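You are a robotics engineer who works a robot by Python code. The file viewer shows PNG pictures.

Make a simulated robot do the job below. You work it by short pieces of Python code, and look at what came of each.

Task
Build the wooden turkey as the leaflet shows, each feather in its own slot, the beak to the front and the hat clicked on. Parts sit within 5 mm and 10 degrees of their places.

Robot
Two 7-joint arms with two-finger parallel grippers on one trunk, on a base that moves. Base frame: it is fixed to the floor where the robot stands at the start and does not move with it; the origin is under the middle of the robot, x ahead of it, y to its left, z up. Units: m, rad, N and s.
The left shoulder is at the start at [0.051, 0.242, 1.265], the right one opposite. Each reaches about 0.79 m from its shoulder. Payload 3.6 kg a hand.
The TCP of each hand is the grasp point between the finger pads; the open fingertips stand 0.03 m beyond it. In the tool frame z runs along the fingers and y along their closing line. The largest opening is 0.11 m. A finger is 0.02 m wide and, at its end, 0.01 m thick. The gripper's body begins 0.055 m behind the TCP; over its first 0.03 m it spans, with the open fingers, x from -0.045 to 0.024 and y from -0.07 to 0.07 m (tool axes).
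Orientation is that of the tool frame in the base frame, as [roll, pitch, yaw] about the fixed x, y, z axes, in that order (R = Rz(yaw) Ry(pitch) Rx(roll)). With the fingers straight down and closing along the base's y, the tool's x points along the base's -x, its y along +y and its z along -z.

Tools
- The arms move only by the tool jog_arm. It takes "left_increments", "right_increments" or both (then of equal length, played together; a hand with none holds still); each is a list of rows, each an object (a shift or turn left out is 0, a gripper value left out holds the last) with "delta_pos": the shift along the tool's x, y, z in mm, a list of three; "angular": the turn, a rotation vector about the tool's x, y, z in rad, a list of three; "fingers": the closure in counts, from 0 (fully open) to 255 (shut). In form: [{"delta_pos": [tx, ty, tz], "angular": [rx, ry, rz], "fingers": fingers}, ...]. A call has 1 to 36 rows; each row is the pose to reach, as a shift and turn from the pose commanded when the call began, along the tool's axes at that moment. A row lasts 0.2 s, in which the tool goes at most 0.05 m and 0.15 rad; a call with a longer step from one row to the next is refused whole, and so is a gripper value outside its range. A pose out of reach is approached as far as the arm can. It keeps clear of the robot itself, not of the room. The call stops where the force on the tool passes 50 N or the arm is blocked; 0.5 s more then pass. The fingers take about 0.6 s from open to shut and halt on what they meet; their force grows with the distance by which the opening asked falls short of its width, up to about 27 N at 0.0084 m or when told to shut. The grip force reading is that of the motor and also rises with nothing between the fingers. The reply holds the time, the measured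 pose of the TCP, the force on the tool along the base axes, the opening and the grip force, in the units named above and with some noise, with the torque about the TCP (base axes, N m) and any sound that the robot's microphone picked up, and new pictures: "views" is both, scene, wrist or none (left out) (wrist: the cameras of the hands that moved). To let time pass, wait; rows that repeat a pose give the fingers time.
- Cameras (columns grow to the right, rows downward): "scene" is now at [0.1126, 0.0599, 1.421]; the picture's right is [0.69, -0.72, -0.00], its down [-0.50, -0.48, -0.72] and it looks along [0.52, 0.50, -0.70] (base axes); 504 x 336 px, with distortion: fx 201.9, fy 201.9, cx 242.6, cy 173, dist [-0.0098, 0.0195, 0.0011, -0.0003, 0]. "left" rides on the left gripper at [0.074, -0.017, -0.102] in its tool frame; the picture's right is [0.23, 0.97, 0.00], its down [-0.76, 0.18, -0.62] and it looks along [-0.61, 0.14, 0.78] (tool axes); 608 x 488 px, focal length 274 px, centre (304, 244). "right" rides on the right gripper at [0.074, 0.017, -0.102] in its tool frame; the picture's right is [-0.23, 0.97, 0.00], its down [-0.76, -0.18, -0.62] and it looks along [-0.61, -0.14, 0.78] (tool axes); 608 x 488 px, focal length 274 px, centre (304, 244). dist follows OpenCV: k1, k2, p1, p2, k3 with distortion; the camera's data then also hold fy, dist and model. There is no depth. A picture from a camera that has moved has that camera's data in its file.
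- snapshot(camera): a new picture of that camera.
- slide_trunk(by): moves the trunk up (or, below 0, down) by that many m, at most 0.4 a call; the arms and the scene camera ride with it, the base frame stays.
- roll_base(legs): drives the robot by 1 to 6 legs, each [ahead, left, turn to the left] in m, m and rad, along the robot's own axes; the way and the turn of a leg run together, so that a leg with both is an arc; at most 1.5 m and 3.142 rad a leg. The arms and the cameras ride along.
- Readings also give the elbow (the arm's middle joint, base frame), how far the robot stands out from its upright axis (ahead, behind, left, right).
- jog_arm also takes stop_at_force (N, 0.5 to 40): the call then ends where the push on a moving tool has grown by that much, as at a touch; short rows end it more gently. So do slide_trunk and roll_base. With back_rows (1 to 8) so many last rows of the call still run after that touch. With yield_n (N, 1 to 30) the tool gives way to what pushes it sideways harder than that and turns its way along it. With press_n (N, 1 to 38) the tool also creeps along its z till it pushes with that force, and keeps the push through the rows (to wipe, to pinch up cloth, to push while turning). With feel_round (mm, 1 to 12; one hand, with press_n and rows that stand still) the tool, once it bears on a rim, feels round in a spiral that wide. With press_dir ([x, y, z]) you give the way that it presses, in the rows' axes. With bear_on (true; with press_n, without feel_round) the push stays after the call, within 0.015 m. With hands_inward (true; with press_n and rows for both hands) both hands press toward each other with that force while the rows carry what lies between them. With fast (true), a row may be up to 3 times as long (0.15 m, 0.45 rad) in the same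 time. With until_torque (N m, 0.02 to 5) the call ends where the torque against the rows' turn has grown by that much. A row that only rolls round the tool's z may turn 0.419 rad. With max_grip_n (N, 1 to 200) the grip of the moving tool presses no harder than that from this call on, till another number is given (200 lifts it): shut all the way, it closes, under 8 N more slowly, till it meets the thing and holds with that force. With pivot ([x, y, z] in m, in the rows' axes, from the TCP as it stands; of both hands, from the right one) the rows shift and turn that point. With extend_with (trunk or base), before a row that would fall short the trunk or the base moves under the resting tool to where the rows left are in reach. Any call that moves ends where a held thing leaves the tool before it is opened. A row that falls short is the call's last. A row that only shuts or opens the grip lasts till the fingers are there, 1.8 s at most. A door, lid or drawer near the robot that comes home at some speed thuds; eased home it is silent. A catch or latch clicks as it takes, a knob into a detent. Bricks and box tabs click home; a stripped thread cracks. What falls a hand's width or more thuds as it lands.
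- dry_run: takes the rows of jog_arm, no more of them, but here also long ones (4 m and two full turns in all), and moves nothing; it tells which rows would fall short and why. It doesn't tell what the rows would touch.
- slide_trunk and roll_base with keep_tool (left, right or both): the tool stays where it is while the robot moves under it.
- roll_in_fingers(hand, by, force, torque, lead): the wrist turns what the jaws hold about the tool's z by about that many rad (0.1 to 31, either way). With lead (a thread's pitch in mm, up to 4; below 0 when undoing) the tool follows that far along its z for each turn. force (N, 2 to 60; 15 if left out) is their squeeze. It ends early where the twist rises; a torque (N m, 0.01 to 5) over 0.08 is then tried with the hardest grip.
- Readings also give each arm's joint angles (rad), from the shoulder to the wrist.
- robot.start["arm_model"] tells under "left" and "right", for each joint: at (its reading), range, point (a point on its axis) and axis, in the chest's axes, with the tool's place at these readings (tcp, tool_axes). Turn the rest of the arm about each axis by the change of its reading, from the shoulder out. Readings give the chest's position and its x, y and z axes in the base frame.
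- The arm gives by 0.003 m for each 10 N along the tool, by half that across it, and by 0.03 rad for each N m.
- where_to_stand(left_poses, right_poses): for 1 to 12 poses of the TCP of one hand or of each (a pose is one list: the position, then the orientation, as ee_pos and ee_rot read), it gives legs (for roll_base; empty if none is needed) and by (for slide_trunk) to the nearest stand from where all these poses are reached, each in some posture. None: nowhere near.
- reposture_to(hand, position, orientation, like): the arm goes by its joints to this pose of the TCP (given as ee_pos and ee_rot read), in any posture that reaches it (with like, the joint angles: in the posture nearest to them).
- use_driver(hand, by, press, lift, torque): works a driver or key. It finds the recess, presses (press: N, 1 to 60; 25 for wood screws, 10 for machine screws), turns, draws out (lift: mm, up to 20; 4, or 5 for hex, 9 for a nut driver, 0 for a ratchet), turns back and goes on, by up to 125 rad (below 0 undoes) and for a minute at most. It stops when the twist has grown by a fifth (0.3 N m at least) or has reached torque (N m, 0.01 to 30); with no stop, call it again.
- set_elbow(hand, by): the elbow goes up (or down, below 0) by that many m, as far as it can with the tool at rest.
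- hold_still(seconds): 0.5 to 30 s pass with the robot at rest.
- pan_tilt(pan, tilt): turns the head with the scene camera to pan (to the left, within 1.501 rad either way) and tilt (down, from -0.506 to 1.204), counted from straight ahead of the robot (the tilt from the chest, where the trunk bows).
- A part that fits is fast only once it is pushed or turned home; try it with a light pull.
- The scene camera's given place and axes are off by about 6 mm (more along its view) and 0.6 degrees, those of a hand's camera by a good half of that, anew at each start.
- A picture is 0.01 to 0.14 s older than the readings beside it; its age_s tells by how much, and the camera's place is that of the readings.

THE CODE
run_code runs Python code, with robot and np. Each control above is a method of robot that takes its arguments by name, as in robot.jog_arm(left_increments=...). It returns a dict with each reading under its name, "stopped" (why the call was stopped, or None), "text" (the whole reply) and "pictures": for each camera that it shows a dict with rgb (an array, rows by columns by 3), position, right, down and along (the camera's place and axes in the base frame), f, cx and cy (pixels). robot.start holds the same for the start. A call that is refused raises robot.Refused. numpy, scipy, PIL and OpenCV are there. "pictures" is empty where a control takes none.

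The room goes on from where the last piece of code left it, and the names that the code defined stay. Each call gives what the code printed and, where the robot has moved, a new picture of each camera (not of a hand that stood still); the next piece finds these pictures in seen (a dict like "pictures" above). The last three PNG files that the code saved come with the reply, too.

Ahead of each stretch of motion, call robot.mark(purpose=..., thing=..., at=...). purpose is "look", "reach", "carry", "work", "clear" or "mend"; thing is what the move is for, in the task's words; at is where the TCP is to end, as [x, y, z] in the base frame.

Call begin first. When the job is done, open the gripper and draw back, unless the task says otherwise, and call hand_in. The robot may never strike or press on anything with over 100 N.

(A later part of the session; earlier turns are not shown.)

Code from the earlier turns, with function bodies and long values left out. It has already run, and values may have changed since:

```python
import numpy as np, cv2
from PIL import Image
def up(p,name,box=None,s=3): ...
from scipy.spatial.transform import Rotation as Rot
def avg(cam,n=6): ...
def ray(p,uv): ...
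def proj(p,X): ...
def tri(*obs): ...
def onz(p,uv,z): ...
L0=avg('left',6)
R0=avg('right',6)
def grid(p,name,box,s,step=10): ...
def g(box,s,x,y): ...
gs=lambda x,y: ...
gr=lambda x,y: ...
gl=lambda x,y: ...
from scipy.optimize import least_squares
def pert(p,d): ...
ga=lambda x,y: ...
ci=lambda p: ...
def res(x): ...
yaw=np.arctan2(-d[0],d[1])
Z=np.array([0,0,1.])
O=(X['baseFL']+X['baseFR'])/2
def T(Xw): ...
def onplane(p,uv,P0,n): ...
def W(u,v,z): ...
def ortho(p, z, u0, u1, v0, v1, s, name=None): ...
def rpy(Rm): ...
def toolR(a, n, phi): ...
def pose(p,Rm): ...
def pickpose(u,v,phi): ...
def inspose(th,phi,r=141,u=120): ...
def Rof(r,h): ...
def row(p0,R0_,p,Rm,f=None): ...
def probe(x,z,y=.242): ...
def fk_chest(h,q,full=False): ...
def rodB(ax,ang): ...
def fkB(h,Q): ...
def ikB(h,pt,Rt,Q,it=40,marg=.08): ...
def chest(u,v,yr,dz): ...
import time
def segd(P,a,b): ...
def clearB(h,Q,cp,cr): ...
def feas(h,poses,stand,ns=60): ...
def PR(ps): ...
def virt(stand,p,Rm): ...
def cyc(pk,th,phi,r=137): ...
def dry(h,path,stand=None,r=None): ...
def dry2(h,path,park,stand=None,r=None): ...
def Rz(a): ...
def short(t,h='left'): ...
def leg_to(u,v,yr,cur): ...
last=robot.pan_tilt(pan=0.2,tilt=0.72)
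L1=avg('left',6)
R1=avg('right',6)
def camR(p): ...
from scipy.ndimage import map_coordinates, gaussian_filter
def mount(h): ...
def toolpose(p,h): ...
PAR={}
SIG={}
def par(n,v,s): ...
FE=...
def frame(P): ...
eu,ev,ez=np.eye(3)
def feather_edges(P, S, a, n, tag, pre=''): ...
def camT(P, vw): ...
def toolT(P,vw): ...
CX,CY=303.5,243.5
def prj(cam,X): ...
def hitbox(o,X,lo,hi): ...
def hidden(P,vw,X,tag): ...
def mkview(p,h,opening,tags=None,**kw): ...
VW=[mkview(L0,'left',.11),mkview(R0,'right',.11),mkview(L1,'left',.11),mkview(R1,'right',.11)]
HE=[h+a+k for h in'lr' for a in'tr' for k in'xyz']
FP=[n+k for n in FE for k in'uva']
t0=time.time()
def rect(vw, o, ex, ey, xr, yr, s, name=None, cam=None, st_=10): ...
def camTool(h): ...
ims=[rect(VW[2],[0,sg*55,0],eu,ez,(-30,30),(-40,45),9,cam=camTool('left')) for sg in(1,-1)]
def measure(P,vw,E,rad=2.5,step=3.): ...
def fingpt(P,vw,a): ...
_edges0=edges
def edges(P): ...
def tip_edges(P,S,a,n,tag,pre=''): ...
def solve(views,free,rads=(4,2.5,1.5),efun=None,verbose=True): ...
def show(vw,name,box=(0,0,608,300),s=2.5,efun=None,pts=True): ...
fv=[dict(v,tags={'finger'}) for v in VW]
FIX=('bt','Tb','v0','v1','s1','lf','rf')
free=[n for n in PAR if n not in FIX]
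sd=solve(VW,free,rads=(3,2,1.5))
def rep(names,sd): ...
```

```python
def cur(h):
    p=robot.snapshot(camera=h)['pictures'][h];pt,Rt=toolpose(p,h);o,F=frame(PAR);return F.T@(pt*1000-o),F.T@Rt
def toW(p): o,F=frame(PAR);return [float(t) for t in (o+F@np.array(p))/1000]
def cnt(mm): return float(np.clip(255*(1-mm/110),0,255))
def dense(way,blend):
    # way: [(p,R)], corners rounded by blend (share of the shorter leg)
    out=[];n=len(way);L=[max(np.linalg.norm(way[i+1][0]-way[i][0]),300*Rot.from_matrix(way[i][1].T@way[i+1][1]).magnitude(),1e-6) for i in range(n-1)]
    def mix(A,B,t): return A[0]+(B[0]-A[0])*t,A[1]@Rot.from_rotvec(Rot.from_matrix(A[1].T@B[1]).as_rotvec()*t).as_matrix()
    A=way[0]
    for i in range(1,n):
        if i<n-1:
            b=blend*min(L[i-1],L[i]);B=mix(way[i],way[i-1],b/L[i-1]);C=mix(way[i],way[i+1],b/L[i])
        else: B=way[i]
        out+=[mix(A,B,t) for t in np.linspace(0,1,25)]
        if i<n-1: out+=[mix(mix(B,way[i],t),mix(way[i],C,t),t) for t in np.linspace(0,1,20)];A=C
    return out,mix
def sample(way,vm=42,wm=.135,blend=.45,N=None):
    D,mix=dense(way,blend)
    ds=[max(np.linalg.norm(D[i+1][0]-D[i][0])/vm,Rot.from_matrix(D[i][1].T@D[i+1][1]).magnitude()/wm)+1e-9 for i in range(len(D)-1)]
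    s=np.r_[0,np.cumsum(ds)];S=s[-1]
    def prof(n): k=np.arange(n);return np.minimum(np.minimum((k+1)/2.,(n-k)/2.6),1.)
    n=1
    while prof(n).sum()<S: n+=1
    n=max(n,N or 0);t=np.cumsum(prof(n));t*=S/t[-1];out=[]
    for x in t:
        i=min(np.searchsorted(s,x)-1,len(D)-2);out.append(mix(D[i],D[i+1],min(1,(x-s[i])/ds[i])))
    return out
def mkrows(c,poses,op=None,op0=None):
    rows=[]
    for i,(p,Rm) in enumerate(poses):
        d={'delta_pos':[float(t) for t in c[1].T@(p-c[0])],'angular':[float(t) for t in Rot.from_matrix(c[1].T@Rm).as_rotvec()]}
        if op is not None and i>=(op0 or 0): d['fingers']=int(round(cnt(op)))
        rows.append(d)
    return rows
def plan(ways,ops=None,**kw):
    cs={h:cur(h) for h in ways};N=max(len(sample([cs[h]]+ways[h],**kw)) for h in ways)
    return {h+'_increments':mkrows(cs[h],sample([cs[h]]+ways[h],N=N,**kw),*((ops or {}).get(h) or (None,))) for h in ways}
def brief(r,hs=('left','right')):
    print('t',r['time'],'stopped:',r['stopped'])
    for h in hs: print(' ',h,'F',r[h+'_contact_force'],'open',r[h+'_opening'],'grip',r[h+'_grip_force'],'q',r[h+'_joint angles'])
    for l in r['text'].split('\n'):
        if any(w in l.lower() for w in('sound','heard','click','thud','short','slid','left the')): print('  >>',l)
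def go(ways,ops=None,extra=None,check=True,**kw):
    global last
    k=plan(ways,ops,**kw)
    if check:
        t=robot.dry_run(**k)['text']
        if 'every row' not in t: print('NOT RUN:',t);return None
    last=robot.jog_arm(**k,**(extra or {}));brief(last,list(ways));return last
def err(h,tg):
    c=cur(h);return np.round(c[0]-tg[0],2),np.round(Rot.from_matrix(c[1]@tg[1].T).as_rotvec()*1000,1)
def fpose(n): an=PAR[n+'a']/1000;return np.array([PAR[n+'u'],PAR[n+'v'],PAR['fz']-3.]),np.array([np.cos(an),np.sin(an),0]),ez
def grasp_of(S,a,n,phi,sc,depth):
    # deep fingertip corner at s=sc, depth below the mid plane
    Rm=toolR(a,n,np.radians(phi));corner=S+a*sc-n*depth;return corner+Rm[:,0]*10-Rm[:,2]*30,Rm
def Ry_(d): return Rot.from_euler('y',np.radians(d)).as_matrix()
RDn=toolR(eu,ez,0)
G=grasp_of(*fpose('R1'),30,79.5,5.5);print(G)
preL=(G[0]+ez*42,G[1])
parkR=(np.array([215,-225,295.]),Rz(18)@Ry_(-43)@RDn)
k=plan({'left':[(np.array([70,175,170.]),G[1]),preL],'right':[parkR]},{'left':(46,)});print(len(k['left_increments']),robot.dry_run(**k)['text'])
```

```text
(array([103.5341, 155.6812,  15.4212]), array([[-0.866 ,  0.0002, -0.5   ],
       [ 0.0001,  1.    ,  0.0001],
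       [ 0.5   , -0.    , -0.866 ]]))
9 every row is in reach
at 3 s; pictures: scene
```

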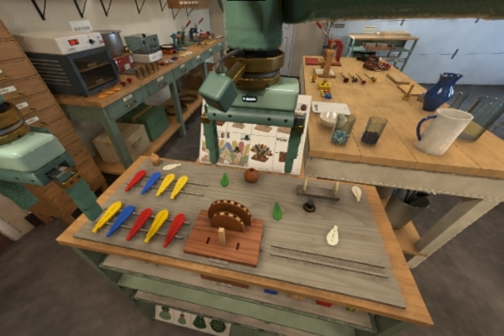

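```python
preL=(G[0]+ez*80,G[1])
robot.mark(purpose='reach',thing='red feather (right hand makes room and faces the leaflet)',at=toW(preL[0]))
go({'left':[(np.array([75,165,175.]),G[1]),preL],'right':[parkR]},{'left':(46,)})
print(err('left',preL),err('right',parkR))
L2=avg('left',4);R2=avg('right',6)
up(L2,'a.png',(0,0,608,330),2.5);up(np.ascontiguousarray(R2['rgb'][::-1,::-1]),'b.png',(0,170,608,488),2.6)
```

```text
t 6.0 stopped: None
  left F [-0.1, 0.0, -0.2] open 0.0465 grip 0.0 q [1.463, 0.583, -1.562, 1.056, 2.616, -2.389, 1.388]
  right F [0.8, -1.3, -0.4] open 0.1102 grip 0.0 q [2.04, 0.534, -1.866, 1.688, -2.178, 1.129, -2.436]
(array([1.89, 0.85, 0.48]), array([-0. , -3.9, -2.4])) (array([-0.76,  0.93,  0.13]), array([-0.8,  3.4,  1.7]))
at 6 s; pictures: scene, right, left, a.png, b.png
```

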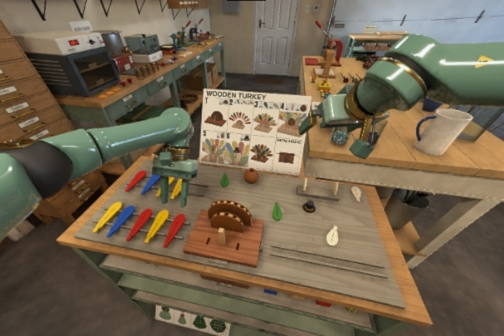

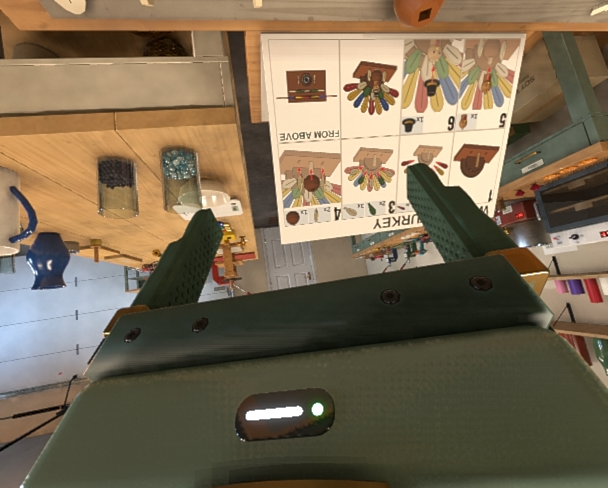

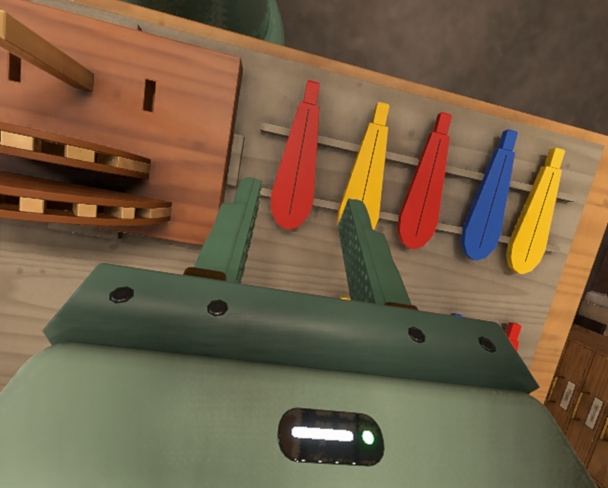

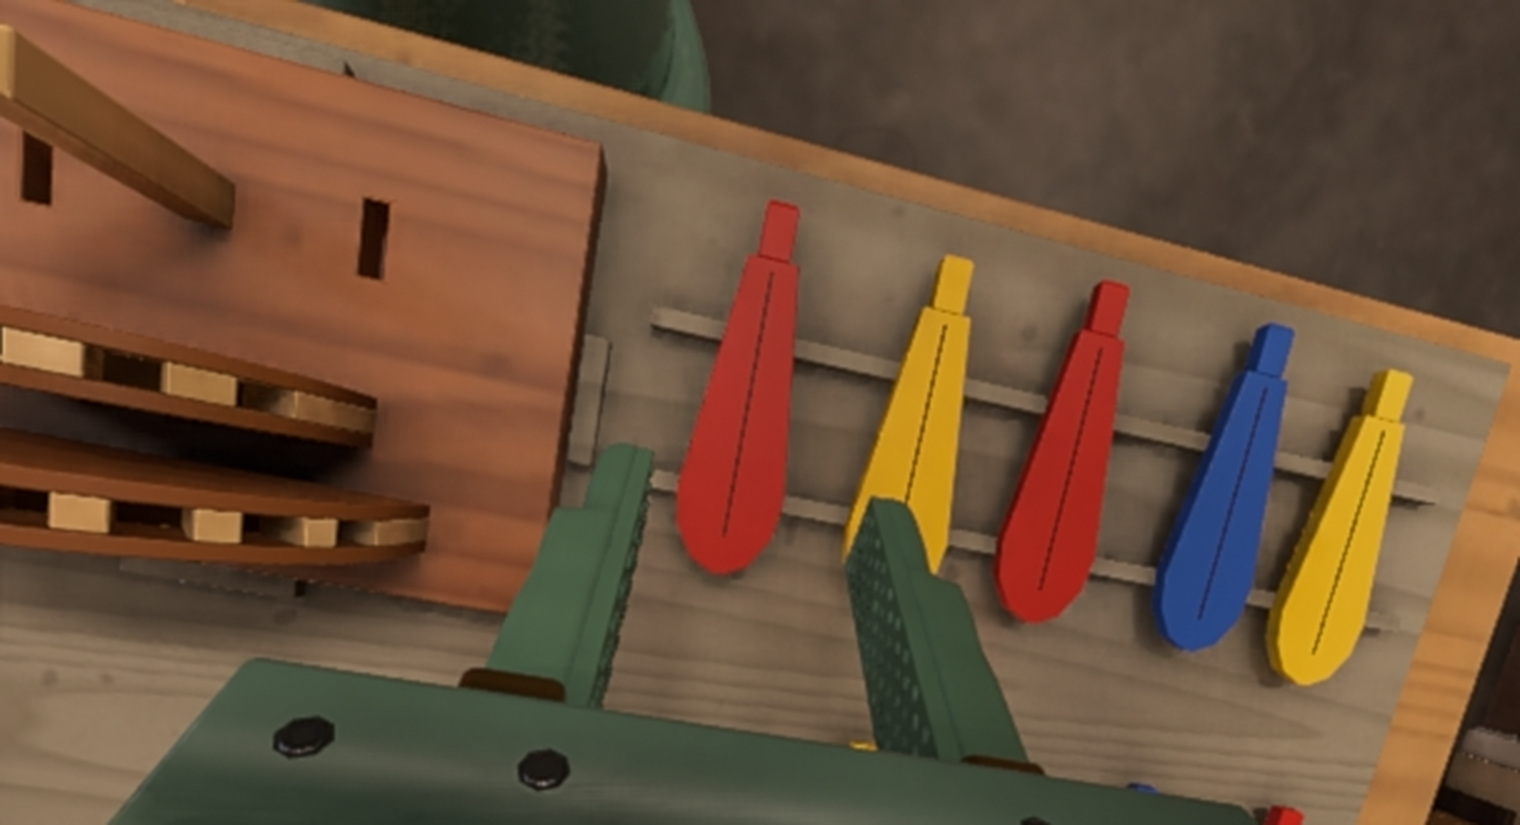

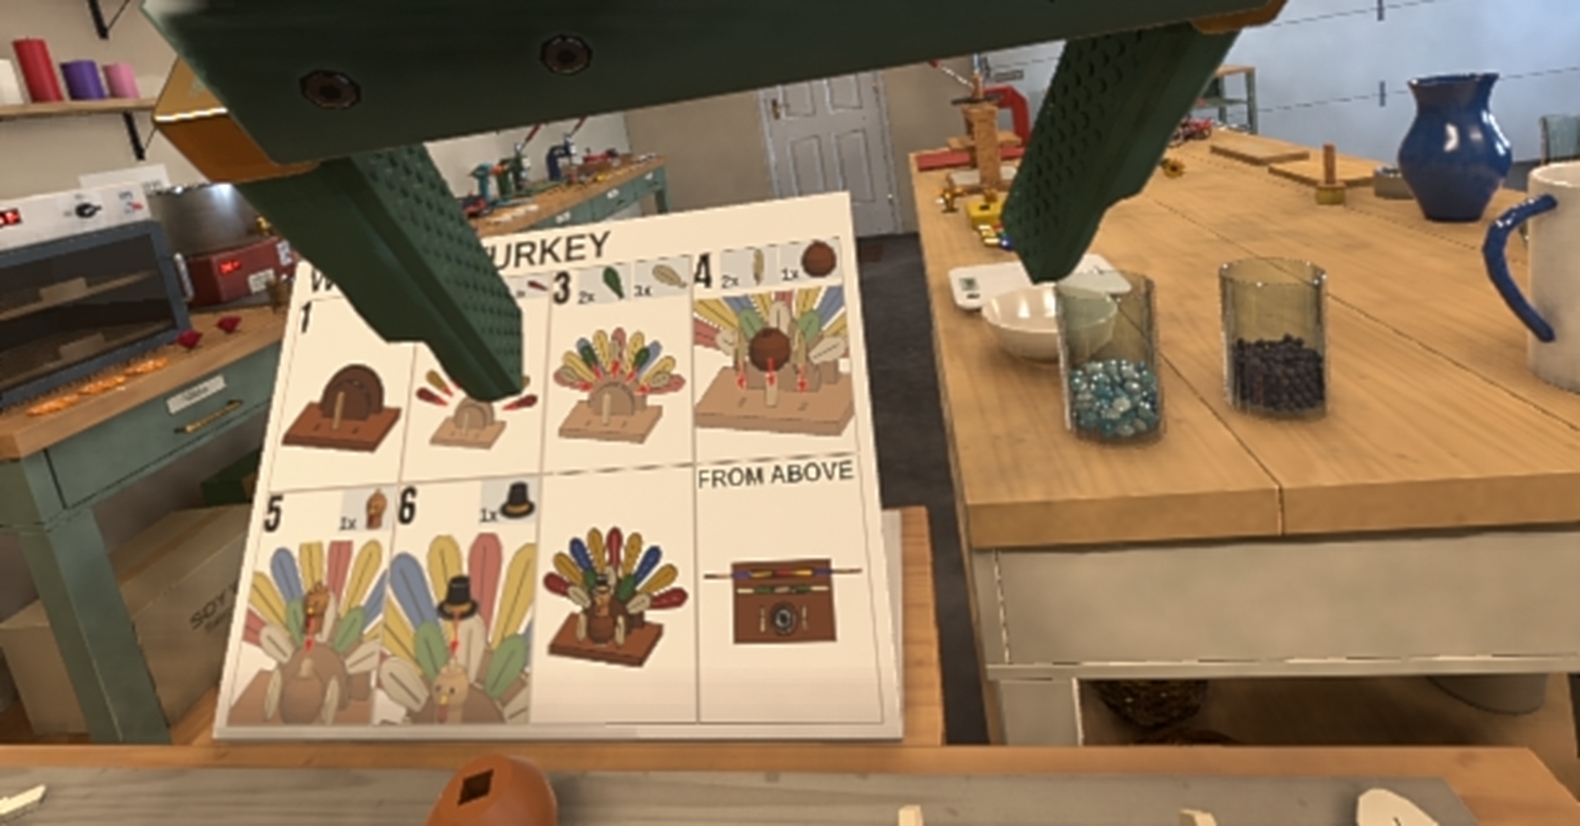

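```python
R2=avg('right',12)
up(np.ascontiguousarray(R2['rgb'][::-1,::-1]),'a.png',(80,240,355,458),5.6)
v=mkview(L2,'left',.0465,fing=True);VW.append(v)
solve(VW,HE+['ox','oy','oz','yaw','fz'],rads=(5,3))
sd=solve(VW,free,rads=(2.5,2,1.5));rep(free,sd)
show(v,'b.png',(0,20,360,280),4.2)
```

```text
n, med|r|: [(521, 0.16), (109, 0.33), (431, 0.16), (463, 0.16), (434, 0.49)]
n, med|r|: [(518, 0.15), (103, 0.16), (404, 0.14), (453, 0.12), (432, 0.12)]
ltx 3.41±0.12, lrx -6.36±0.14, lty -0.38±0.04, lry -3.00±0.45, ltz -3.10±0.29, lrz 0.69±0.29, rtx 4.52±0.11, rrx -0.50±0.21, rty -1.03±0.06, rry -2.27±0.52, rtz -6.86±0.32, rrz 0.97±0.38, ox 328.59±0.20, oy 379.79±0.09, oz 909.61±0.24, yaw 400.03±0.77, A 139.68±0.20, B 199.04±0.20, su 39.83±0.13, sv 41.93±0.04, sl 20.61±0.17, sw 6.73±0.08, pu 39.83±0.11, pw 11.69±0.06, ph 64.88±0.39, ub 117.70±0.12, Rb 64.90±0.46, cb 19.06±0.58, db 18.04±0.15, wb 11.81±0.12, tb 6.41±0.05, uf 89.73±0.11, Rf 46.93±0.73, cf 19.35±0.94, df 30.23±0.57, fz -6.01±0.12, ft 2.67±0.13, qt 3.79±0.22, qw 9.59±0.14, ql 16.88±0.29, sw0 15.81±0.14, w1 34.03±0.13, R1u 17.53±0.35, R1v 154.86±0.08, R1a 0.15±1.25, Y1u 20.73±0.38, Y1v 213.13±0.10, Y1a 1.07±1.64, R2u 15.10±0.38, R2v 267.49±0.11, R2a 0.64±1.55, B1u 14.90±0.41, B1v 330.77±0.14, B1a 3.52±1.73, Y2u 19.86±0.44, Y2v 381.36±0.17, Y2a 1.96±2.10, Y3u 185.85±0.55, Y3v 218.94±0.18, Y3a 2.62±3.42, Y4u 187.49±0.46, Y4v 273.03±0.19, Y4a 3.08±2.76, B2u 185.31±0.47, B2v 330.63±0.21, B2a 2.96±2.84, R3u 185.61±0.51, R3v 395.34±0.26, R3a -4.01±3.53, gw 19.37±0.05, gz 29.22±0.35, gy 0.80±0.05, sm 71.30±0.80, Lb 99.33±0.32, wm 35.36±0.29
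at 6 s; pictures: a.png, b.png
```

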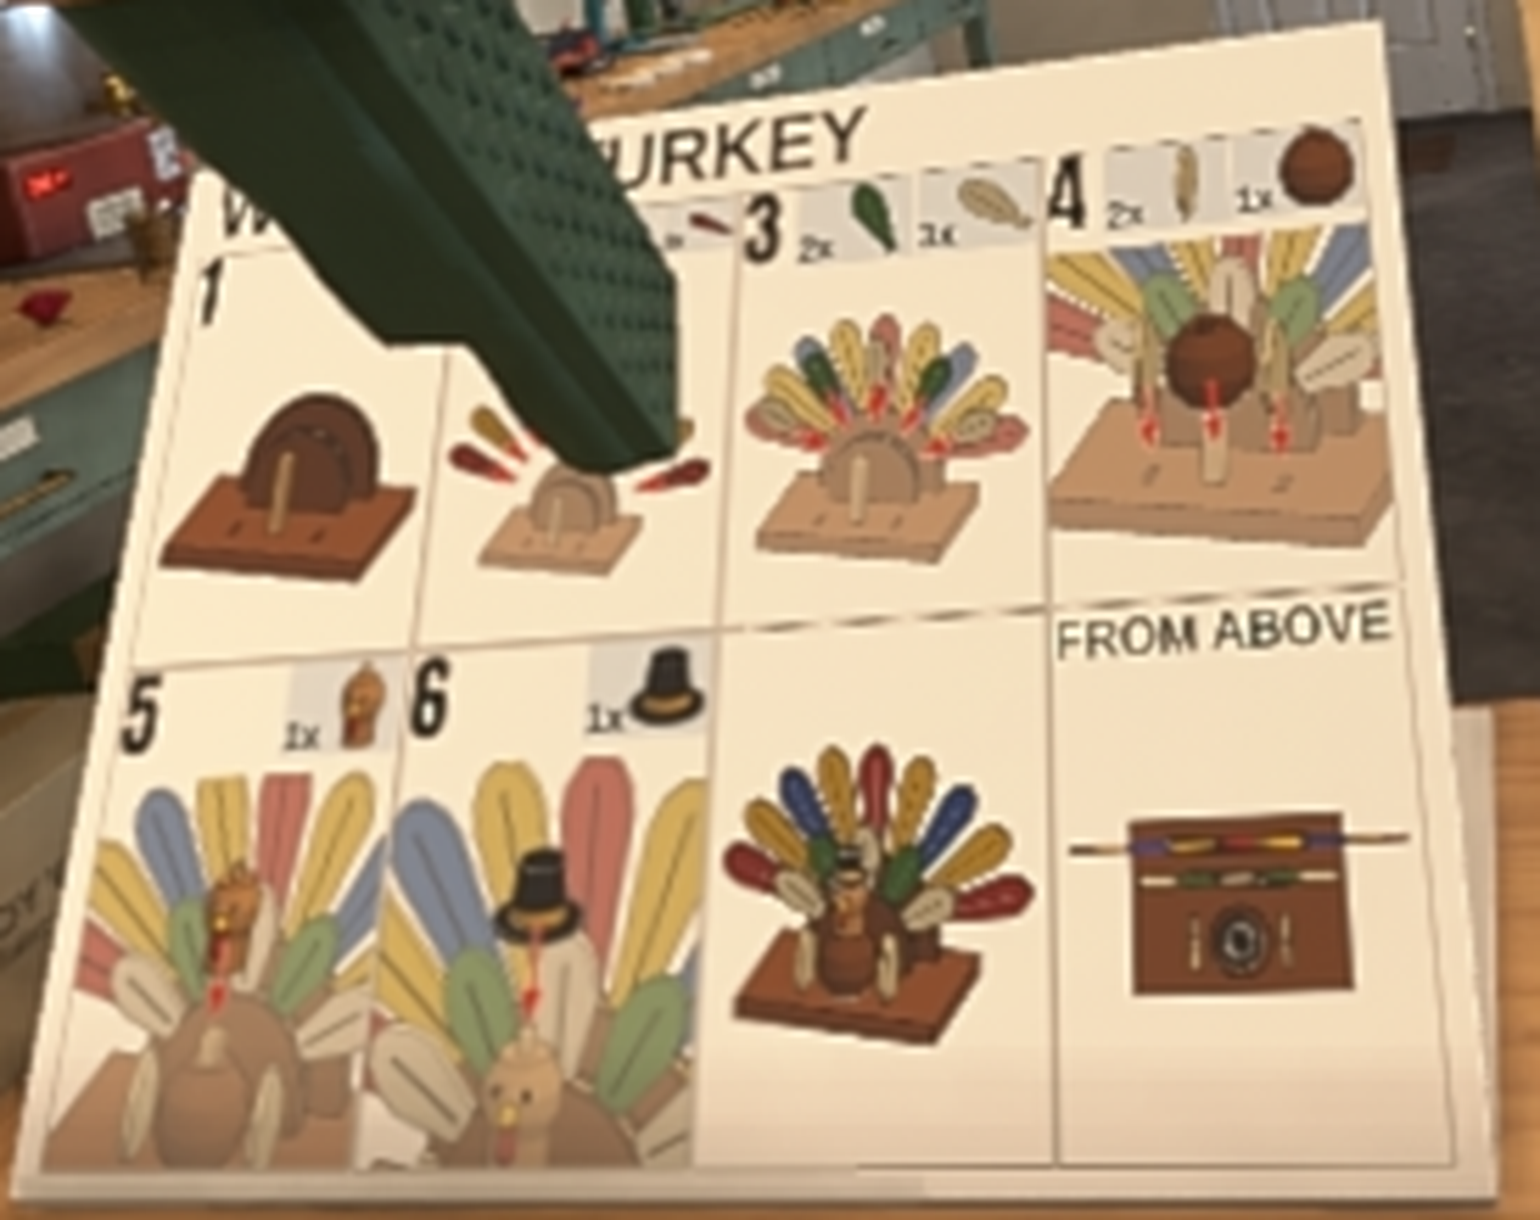

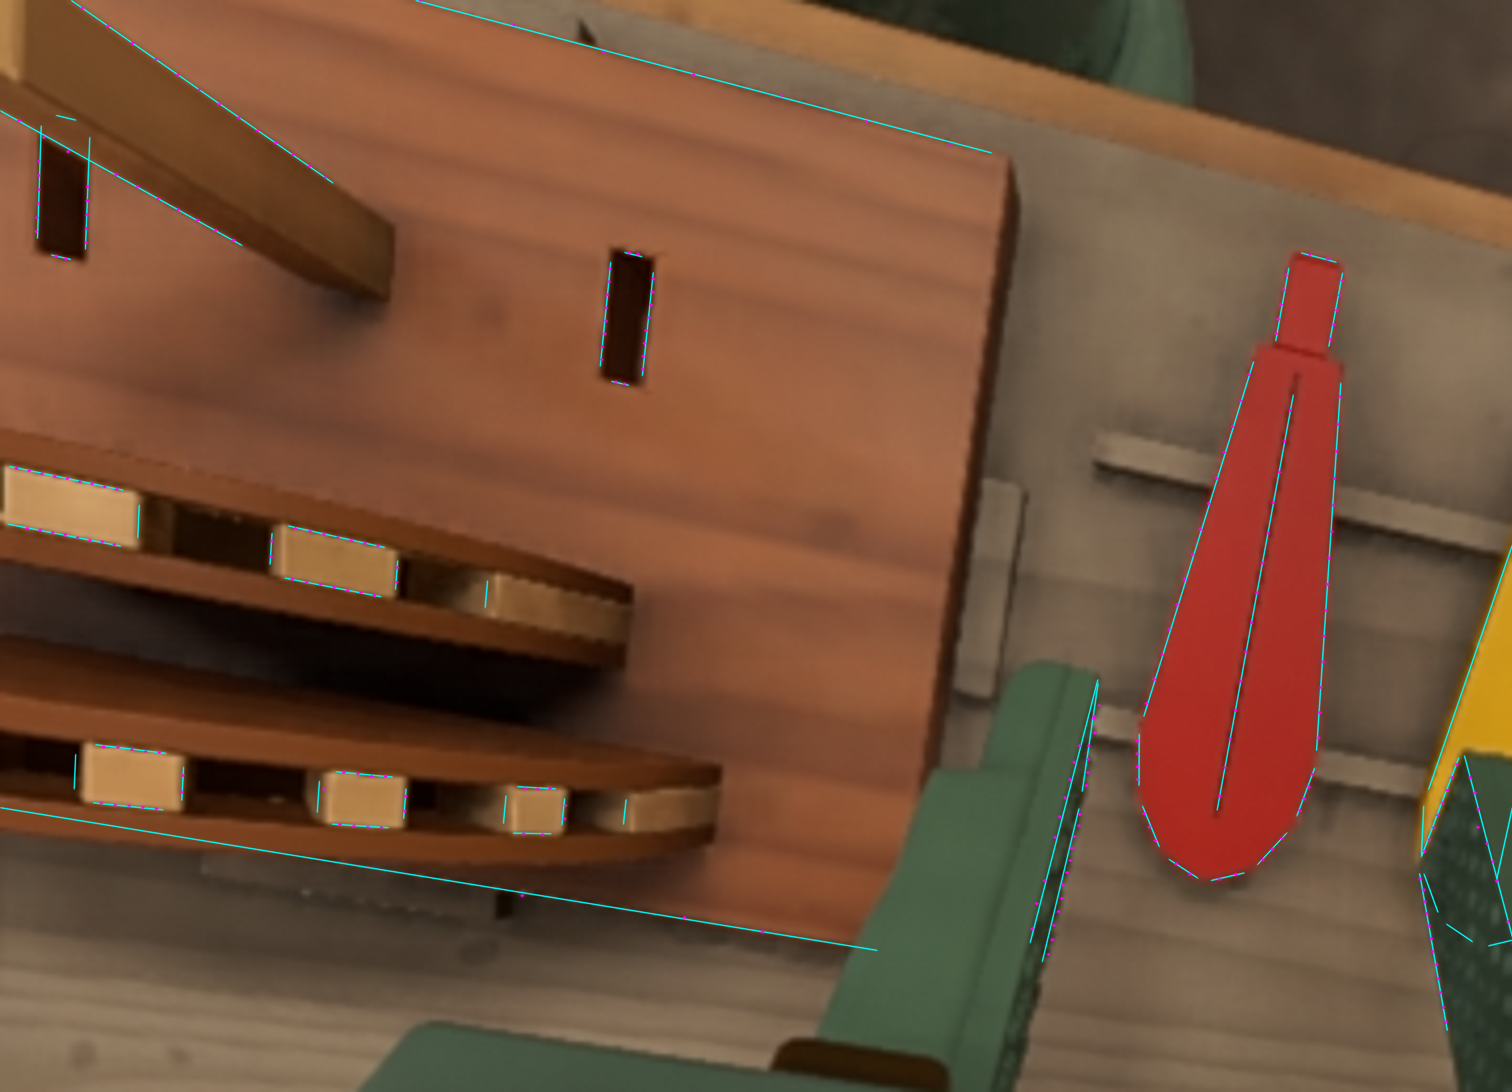

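```python
def camT(P,vw):
    h=vw['h'];k=h[0];mp,mr=mount(h);pt,Rt=vw['tool'];o,F=frame(P)
    pc=pt*1000+Rt@(mp*1000+[P[k+'tx'],P[k+'ty'],P[k+'tz']]);Rc=Rt@cv2.Rodrigues(np.array([P[k+'rx'],P[k+'ry'],P[k+'rz']])/1000)[0]@mr
    i=vw.get('id')
    if i and i+'0' in P:
        d=np.array([P[i+str(j)] for j in range(6)]);pc=pc+d[:3];Rc=cv2.Rodrigues(d[3:]/1000)[0]@Rc
    return F.T@(pc-o),F.T@Rc,P[k+'f']
PAR0=dict(PAR)
for v in VW: v['fing']=False
free=[n for n in free if n not in('gw','gz','gy')]
sd=solve(VW,free,rads=(2.5,2,1.5));rep(HE+['ox','oy','oz','yaw','A','B','fz','Rb','cb','db'],sd)
pv=[]
for i,v in enumerate(VW):
    v['id']='V%d_'%i
    for j in range(6): par(v['id']+str(j),0,.5 if j<3 else 1.);pv.append(v['id']+str(j))
sd=solve(VW,free+pv,rads=(2,1.5));rep(HE+['ox','oy','oz','yaw','A','B','fz','Rb','cb','db'],sd)
print(np.array([PAR[n] for n in pv]).reshape(-1,6).round(2))
grid(L2,'a.png',(0,110,190,240),8,10)
for v in VW: v['fing']=True
show(VW[4],'b.png',(180,160,440,310),5,pts=False)
for v in VW: v['fing']=False
```

```text
n, med|r|: [(465, 0.16), (38, 0.31), (307, 0.16), (393, 0.12), (373, 0.12)]
ltx 3.28±0.59, lty 3.13±0.75, ltz -6.48±0.72, lrx -5.80±0.32, lry -3.59±0.85, lrz -1.53±0.80, rtx 1.21±0.95, rty 0.12±0.69, rtz -8.76±0.85, rrx -4.68±0.90, rry -0.48±1.12, rrz -2.60±0.93, ox 329.28±0.46, oy 383.54±0.78, oz 911.99±0.41, yaw 401.53±1.13, A 139.92±0.25, B 199.23±0.35, fz -6.26±0.13, Rb 65.12±0.42, cb 18.75±0.53, db 18.07±0.14
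n, med|r|: [(461, 0.12), (38, 0.09), (365, 0.12), (402, 0.1), (372, 0.12)]
ltx 2.25±1.24, lty 0.70±1.43, ltz -0.86±1.65, lrx -5.95±1.00, lry -1.66±1.26, lrz -2.03±1.69, rtx 2.67±1.50, rty -0.76±1.50, rtz -5.04±1.77, rrx -1.10±1.28, rry -0.50±1.47, rrz -1.88±1.90, ox 328.55±1.40, oy 380.90±1.45, oz 907.08±1.25, yaw 402.92±1.95, A 139.76±0.45, B 199.47±0.62, fz -4.86±0.26, Rb 65.43±0.46, cb 18.21±0.54, db 17.93±0.15
[[-0.42  0.07 -0.42  1.41  0.68 -1.04]
 [ 0.41 -0.12 -0.01 -0.33 -0.67 -0.44]
 [ 0.13 -0.01  0.07 -1.06 -0.99  0.74]
 [-0.49 -0.1   0.15  0.09  0.74  0.51]
 [ 0.36  0.16  0.21  0.42 -0.1   0.24]]
at 6 s; pictures: a.png, b.png
```

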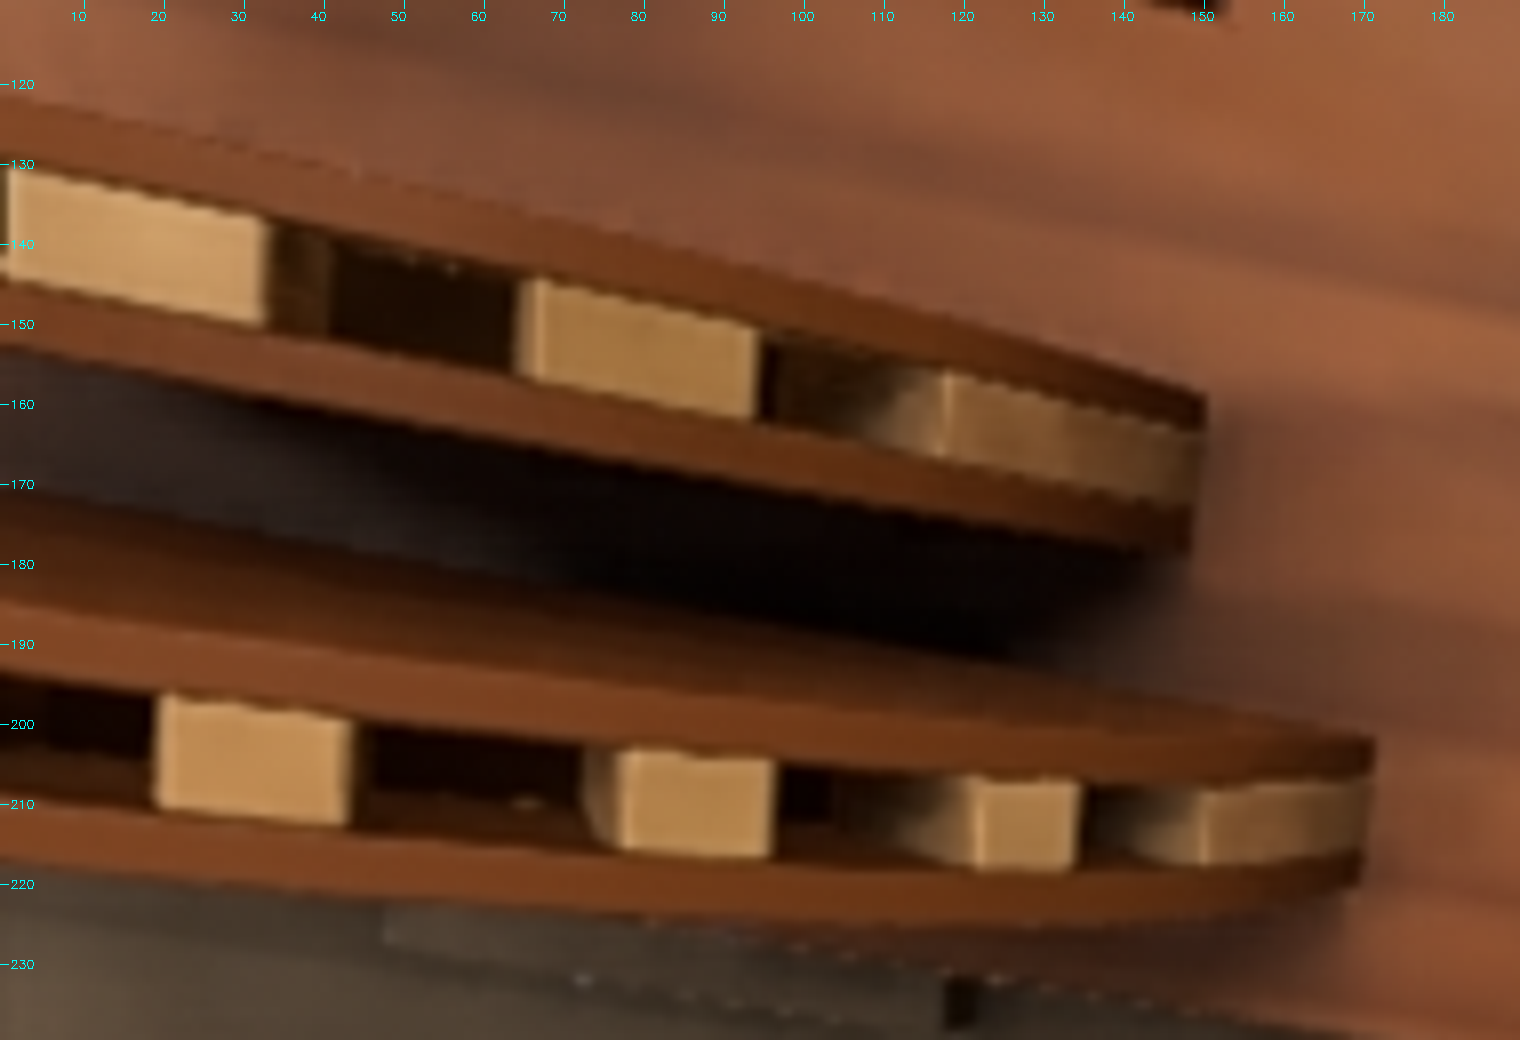

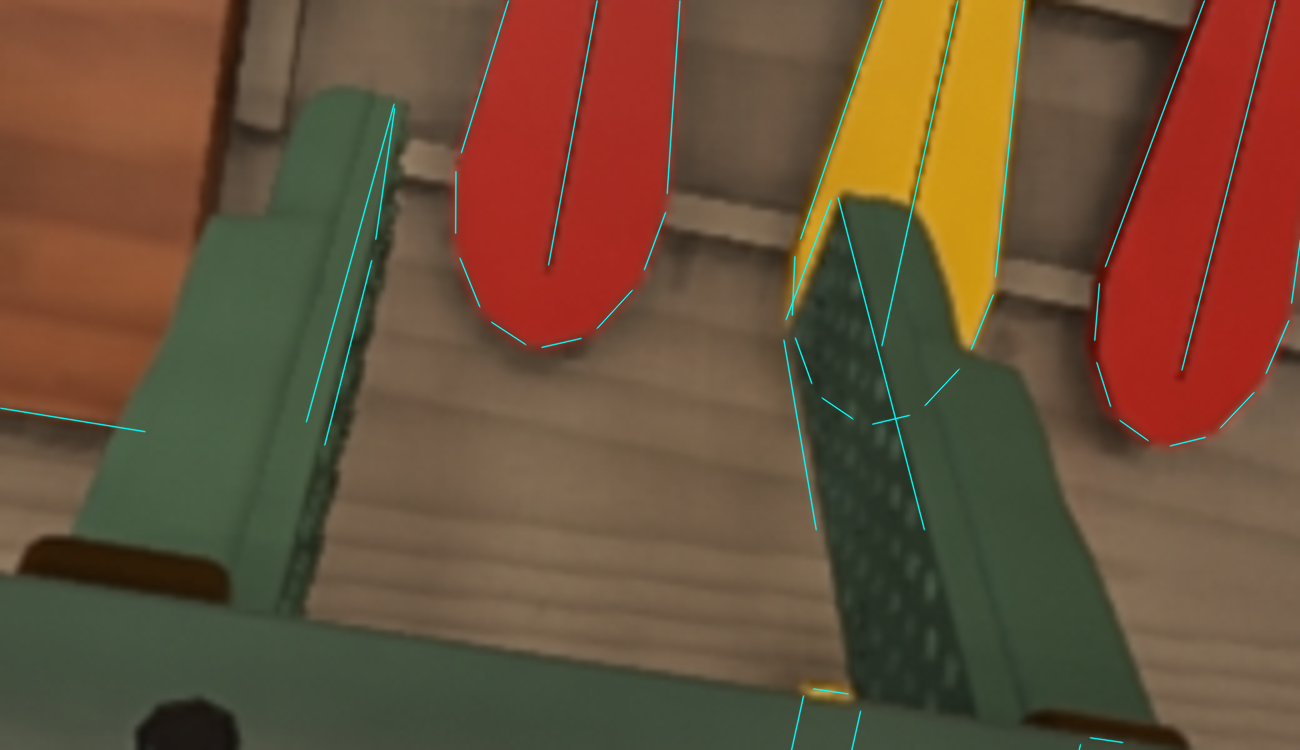

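```python
def crop(p,box,s,step=5):
    grid(p,'_t.npy.bmp',box,s,step);return np.array(Image.open('_t.npy.bmp'))
a=np.hstack([crop(L0,(135,155,215,215),9),crop(L1,(380,200,460,260),9)]);b=np.hstack([crop(L2,(205,168,285,228),9),crop(L2,(325,190,405,250),9)])
Image.fromarray(np.vstack([a,b])).save('a.png')
```

```text
at 6 s; pictures: a.png
```

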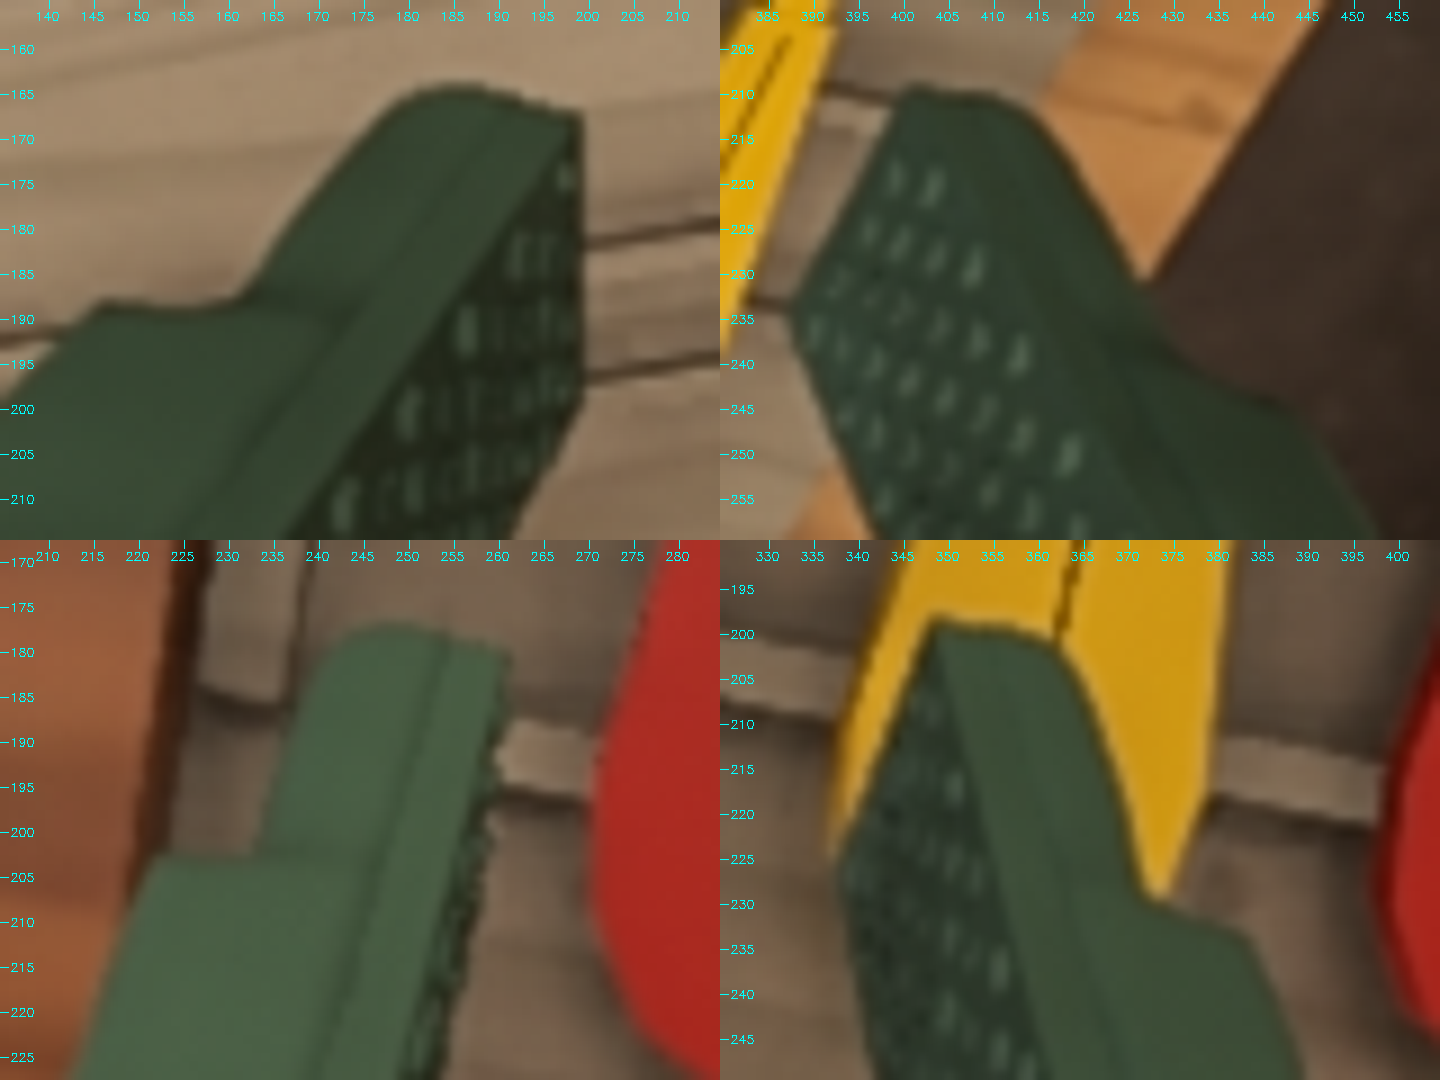

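```python
obs=[(110,-1,1,(199.4,167.0)),(110,-1,-1,(199.4,199.5)),(110,1,1,(400.3,208.8)),(110,1,-1,(387.3,234.3)),(46.5,-1,1,(261.4,180.0)),(46.5,1,1,(347.8,197.9)),(46.5,1,-1,(337.3,225.5))]
mp,mr=mount('left')
def fr(x):
    cam=(mp*1000+x[:3],cv2.Rodrigues(x[3:6]/1000)[0]@mr,274)
    r=[(prj(cam,[sx*x[6]/2,sy*(o/2+x[7]),30])-uv)/.3 for o,sy,sx,uv in obs]
    return np.r_[np.ravel(r),(x[3:6]-[-5.9,-1.7,-2])/1.5,(x[6]-20)/2]
s=least_squares(fr,np.r_[0,0,0,0,0,0,19,0.]);print(s.x,np.sqrt(np.diag(np.linalg.inv(s.jac.T@s.jac))),(s.fun[:14]*.3).round(1))
for k,val in zip(('ltx','lty','ltz'),s.x): par(k,val,.4)
sd=solve(VW,free+pv,rads=(3,2,1.5));rep(HE+['ox','oy','oz','yaw','A','B','fz','Rb','cb','db','R1u','R1v'],sd)
print(np.array([PAR[n] for n in pv]).reshape(-1,6).round(2))
# side face of the base plate and the cleat, to find the mat
rect(VW[4],[0,PAR['B']/2,0],eu,ez,(-10,150),(-30,10),8,'a.png',st_=5)
rect(VW[2],[0,0,0],-ev,ez,(-110,110),(-40,10),6,'b.png',st_=10)
```

```text
[ 2.933  -0.5382 -1.8961 -7.3396 -1.5939  0.2364 18.9822  0.7283] [0.3801 0.2564 0.5679 1.3755 1.4956 1.1262 0.1646 0.1856] [-0.   0.1  0.1 -0.5  0.3  0.1 -0.4  0.5 -0.  -0.1 -0.1  0.   0.1 -0.1]
n, med|r|: [(462, 0.12), (38, 0.09), (362, 0.12), (402, 0.1), (370, 0.13)]
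ltx 2.89±0.38, lty -0.42±0.39, ltz -1.81±0.39, lrx -6.31±0.97, lry -2.11±1.17, lrz -1.11±1.57, rtx 3.26±0.83, rty -1.72±0.81, rtz -6.01±0.77, rrx -1.02±1.27, rry -0.83±1.42, rrz -0.79±1.73, ox 328.51±0.63, oy 379.79±0.57, oz 908.08±0.73, yaw 401.86±1.81, A 139.78±0.32, B 199.49±0.41, fz -4.92±0.26, Rb 65.45±0.43, cb 18.20±0.54, db 17.92±0.15, R1u 17.63±0.35, R1v 154.88±0.29
[[-0.09  0.14 -0.4   1.16  0.67 -1.25]
 [ 0.46 -0.17 -0.01 -0.4  -0.73 -0.51]
 [ 0.09  0.07  0.12 -0.91 -1.16  0.89]
 [-0.55 -0.11  0.18  0.13  0.82  0.54]
 [ 0.1   0.07  0.11  0.51  0.16  0.15]]
at 6 s; pictures: a.png, b.png
```

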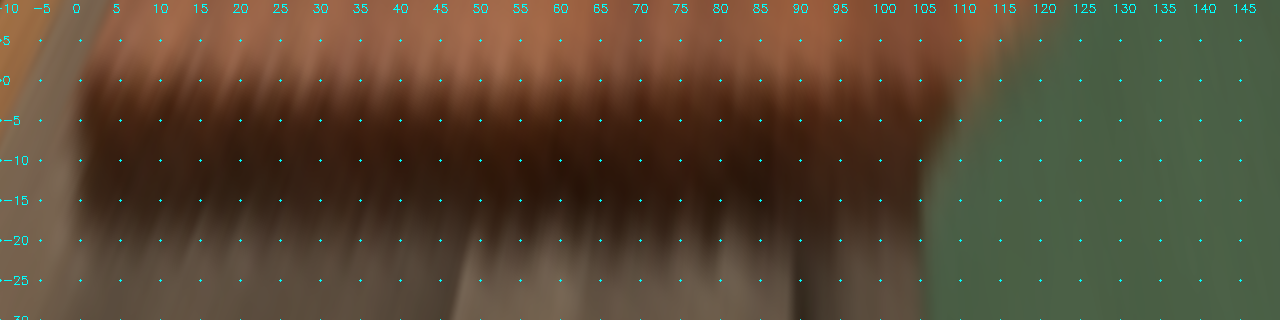

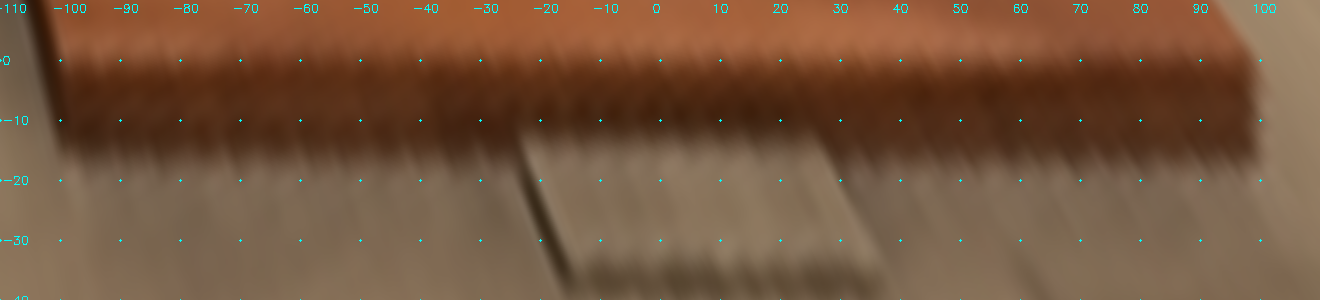

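```python
ims=[rect(VW[4],[PAR[n+'u'],PAR[n+'v'],z],eu,ev,(-22,106),(-26,26),10,st_=5) for n,z in(('R1',PAR['fz']),('R1',-10))]
Image.fromarray(np.vstack(ims)).save('a.png')
rep(['ft','qt','qw','ql','sw0','w1','sm','Lb','wm','wb','tb','ub','uf','Rf','cf','df'],sd)
```

```text
ft 2.50±0.13, qt 3.67±0.23, qw 9.52±0.14, ql 16.88±0.29, sw0 15.74±0.14, w1 33.95±0.14, sm 71.34±0.81, Lb 99.10±0.38, wm 35.22±0.30, wb 12.19±0.10, tb 6.42±0.05, ub 117.87±0.25, uf 89.83±0.20, Rf 47.10±0.72, cf 19.22±0.93, df 30.25±0.55
at 6 s; pictures: a.png
```

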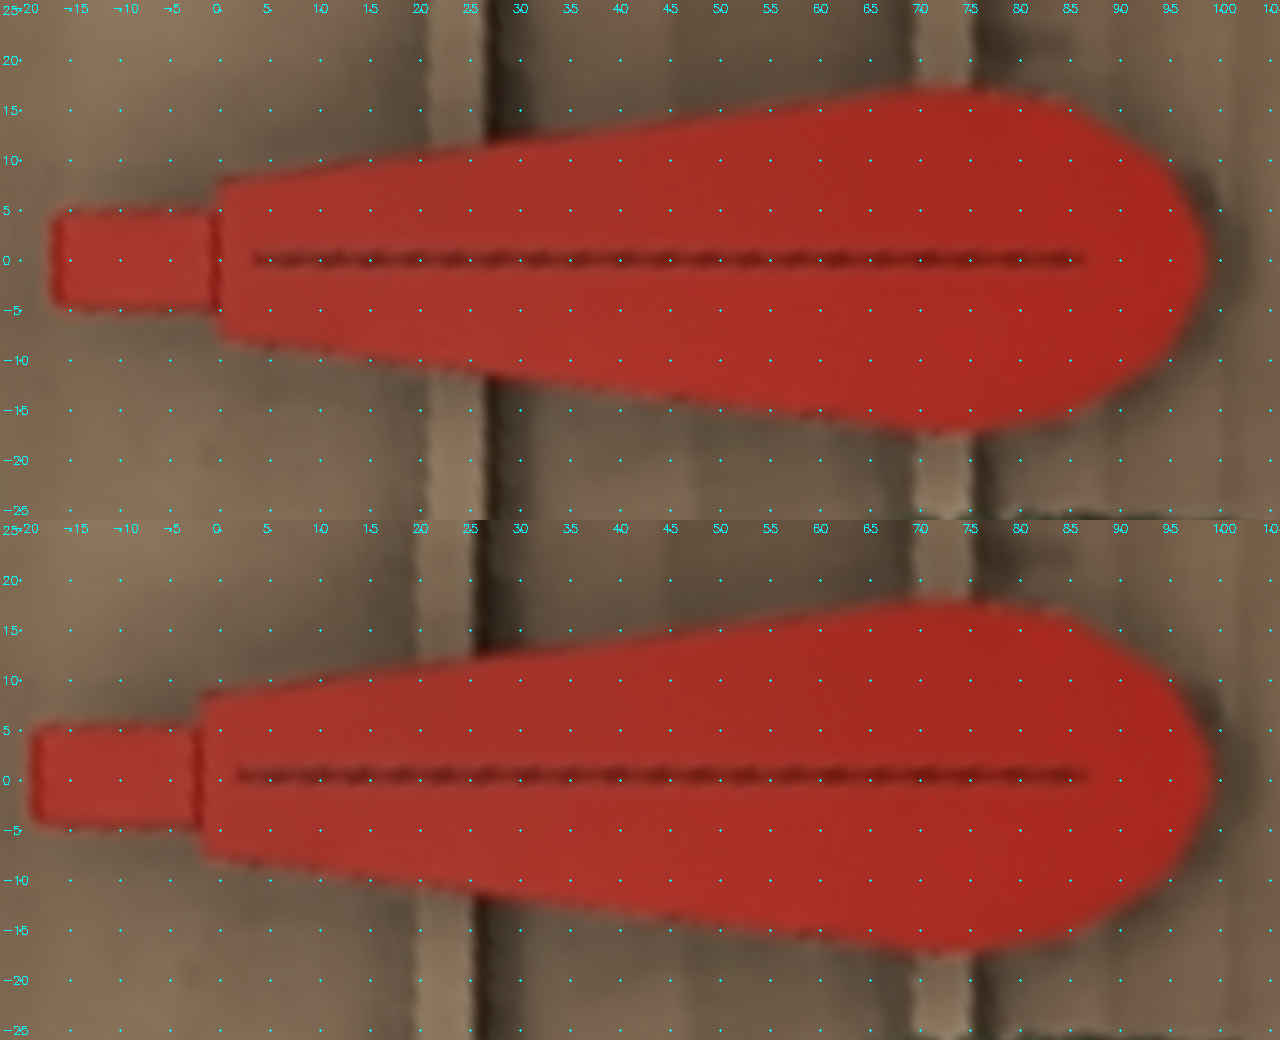

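```python
par('ft',5,.1);par('qt',4,.2);PAR['ft']=5.;PAR['qt']=4.
FIX=FIX+('ft','qt');free=[n for n in free if n not in FIX]
def fpose(n): an=PAR[n+'a']/1000;return np.array([PAR[n+'u'],PAR[n+'v'],PAR['fz']-2.5]),np.array([np.cos(an),np.sin(an),0]),ez
def grasp_rail(n,phi,urail,sc=80.5,gap=.5):
    S,a,nn=fpose(n);uc=max(S[0]+sc,urail);zc=-10+gap-(uc-urail)*np.tan(np.radians(phi))
    return grasp_of(S,a,nn,phi,uc-S[0],S[2]-zc)
G=grasp_rail('R1',30,93);print(G[0])
Rprev=toolpose(robot.snapshot(camera='right')['pictures']['right'],'right')
robot.mark(purpose='reach',thing='red feather',at=toW(G[0]))
go({'left':[G]},vm=25)
print(err('left',G))
Rn=toolpose(robot.snapshot(camera='right')['pictures']['right'],'right');print((Rn[0]-Rprev[0])*1000,Rot.from_matrix(Rn[1]@Rprev[1].T).as_rotvec()*1000)
L3=avg('left',4);v=mkview(L3,'left',last['left_opening']);show(v,'a.png',(100,0,520,300),3.5,pts=False)
```

```text
[104.4685 154.8594  18.5197]
t 7.4 stopped: None
  left F [-0.8, -0.3, 2.6] open 0.0464 grip 0.3 q [1.302, 0.527, -1.475, 0.944, 2.409, -2.274, 1.246]
(array([-1.19, -1.09,  0.69]), array([-1.1,  3.8, -0.1]))
[-0.6273 -0.7157  0.5168] [ 0.786  -0.6055  0.6204]
at 7 s; pictures: scene, left, a.png
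```

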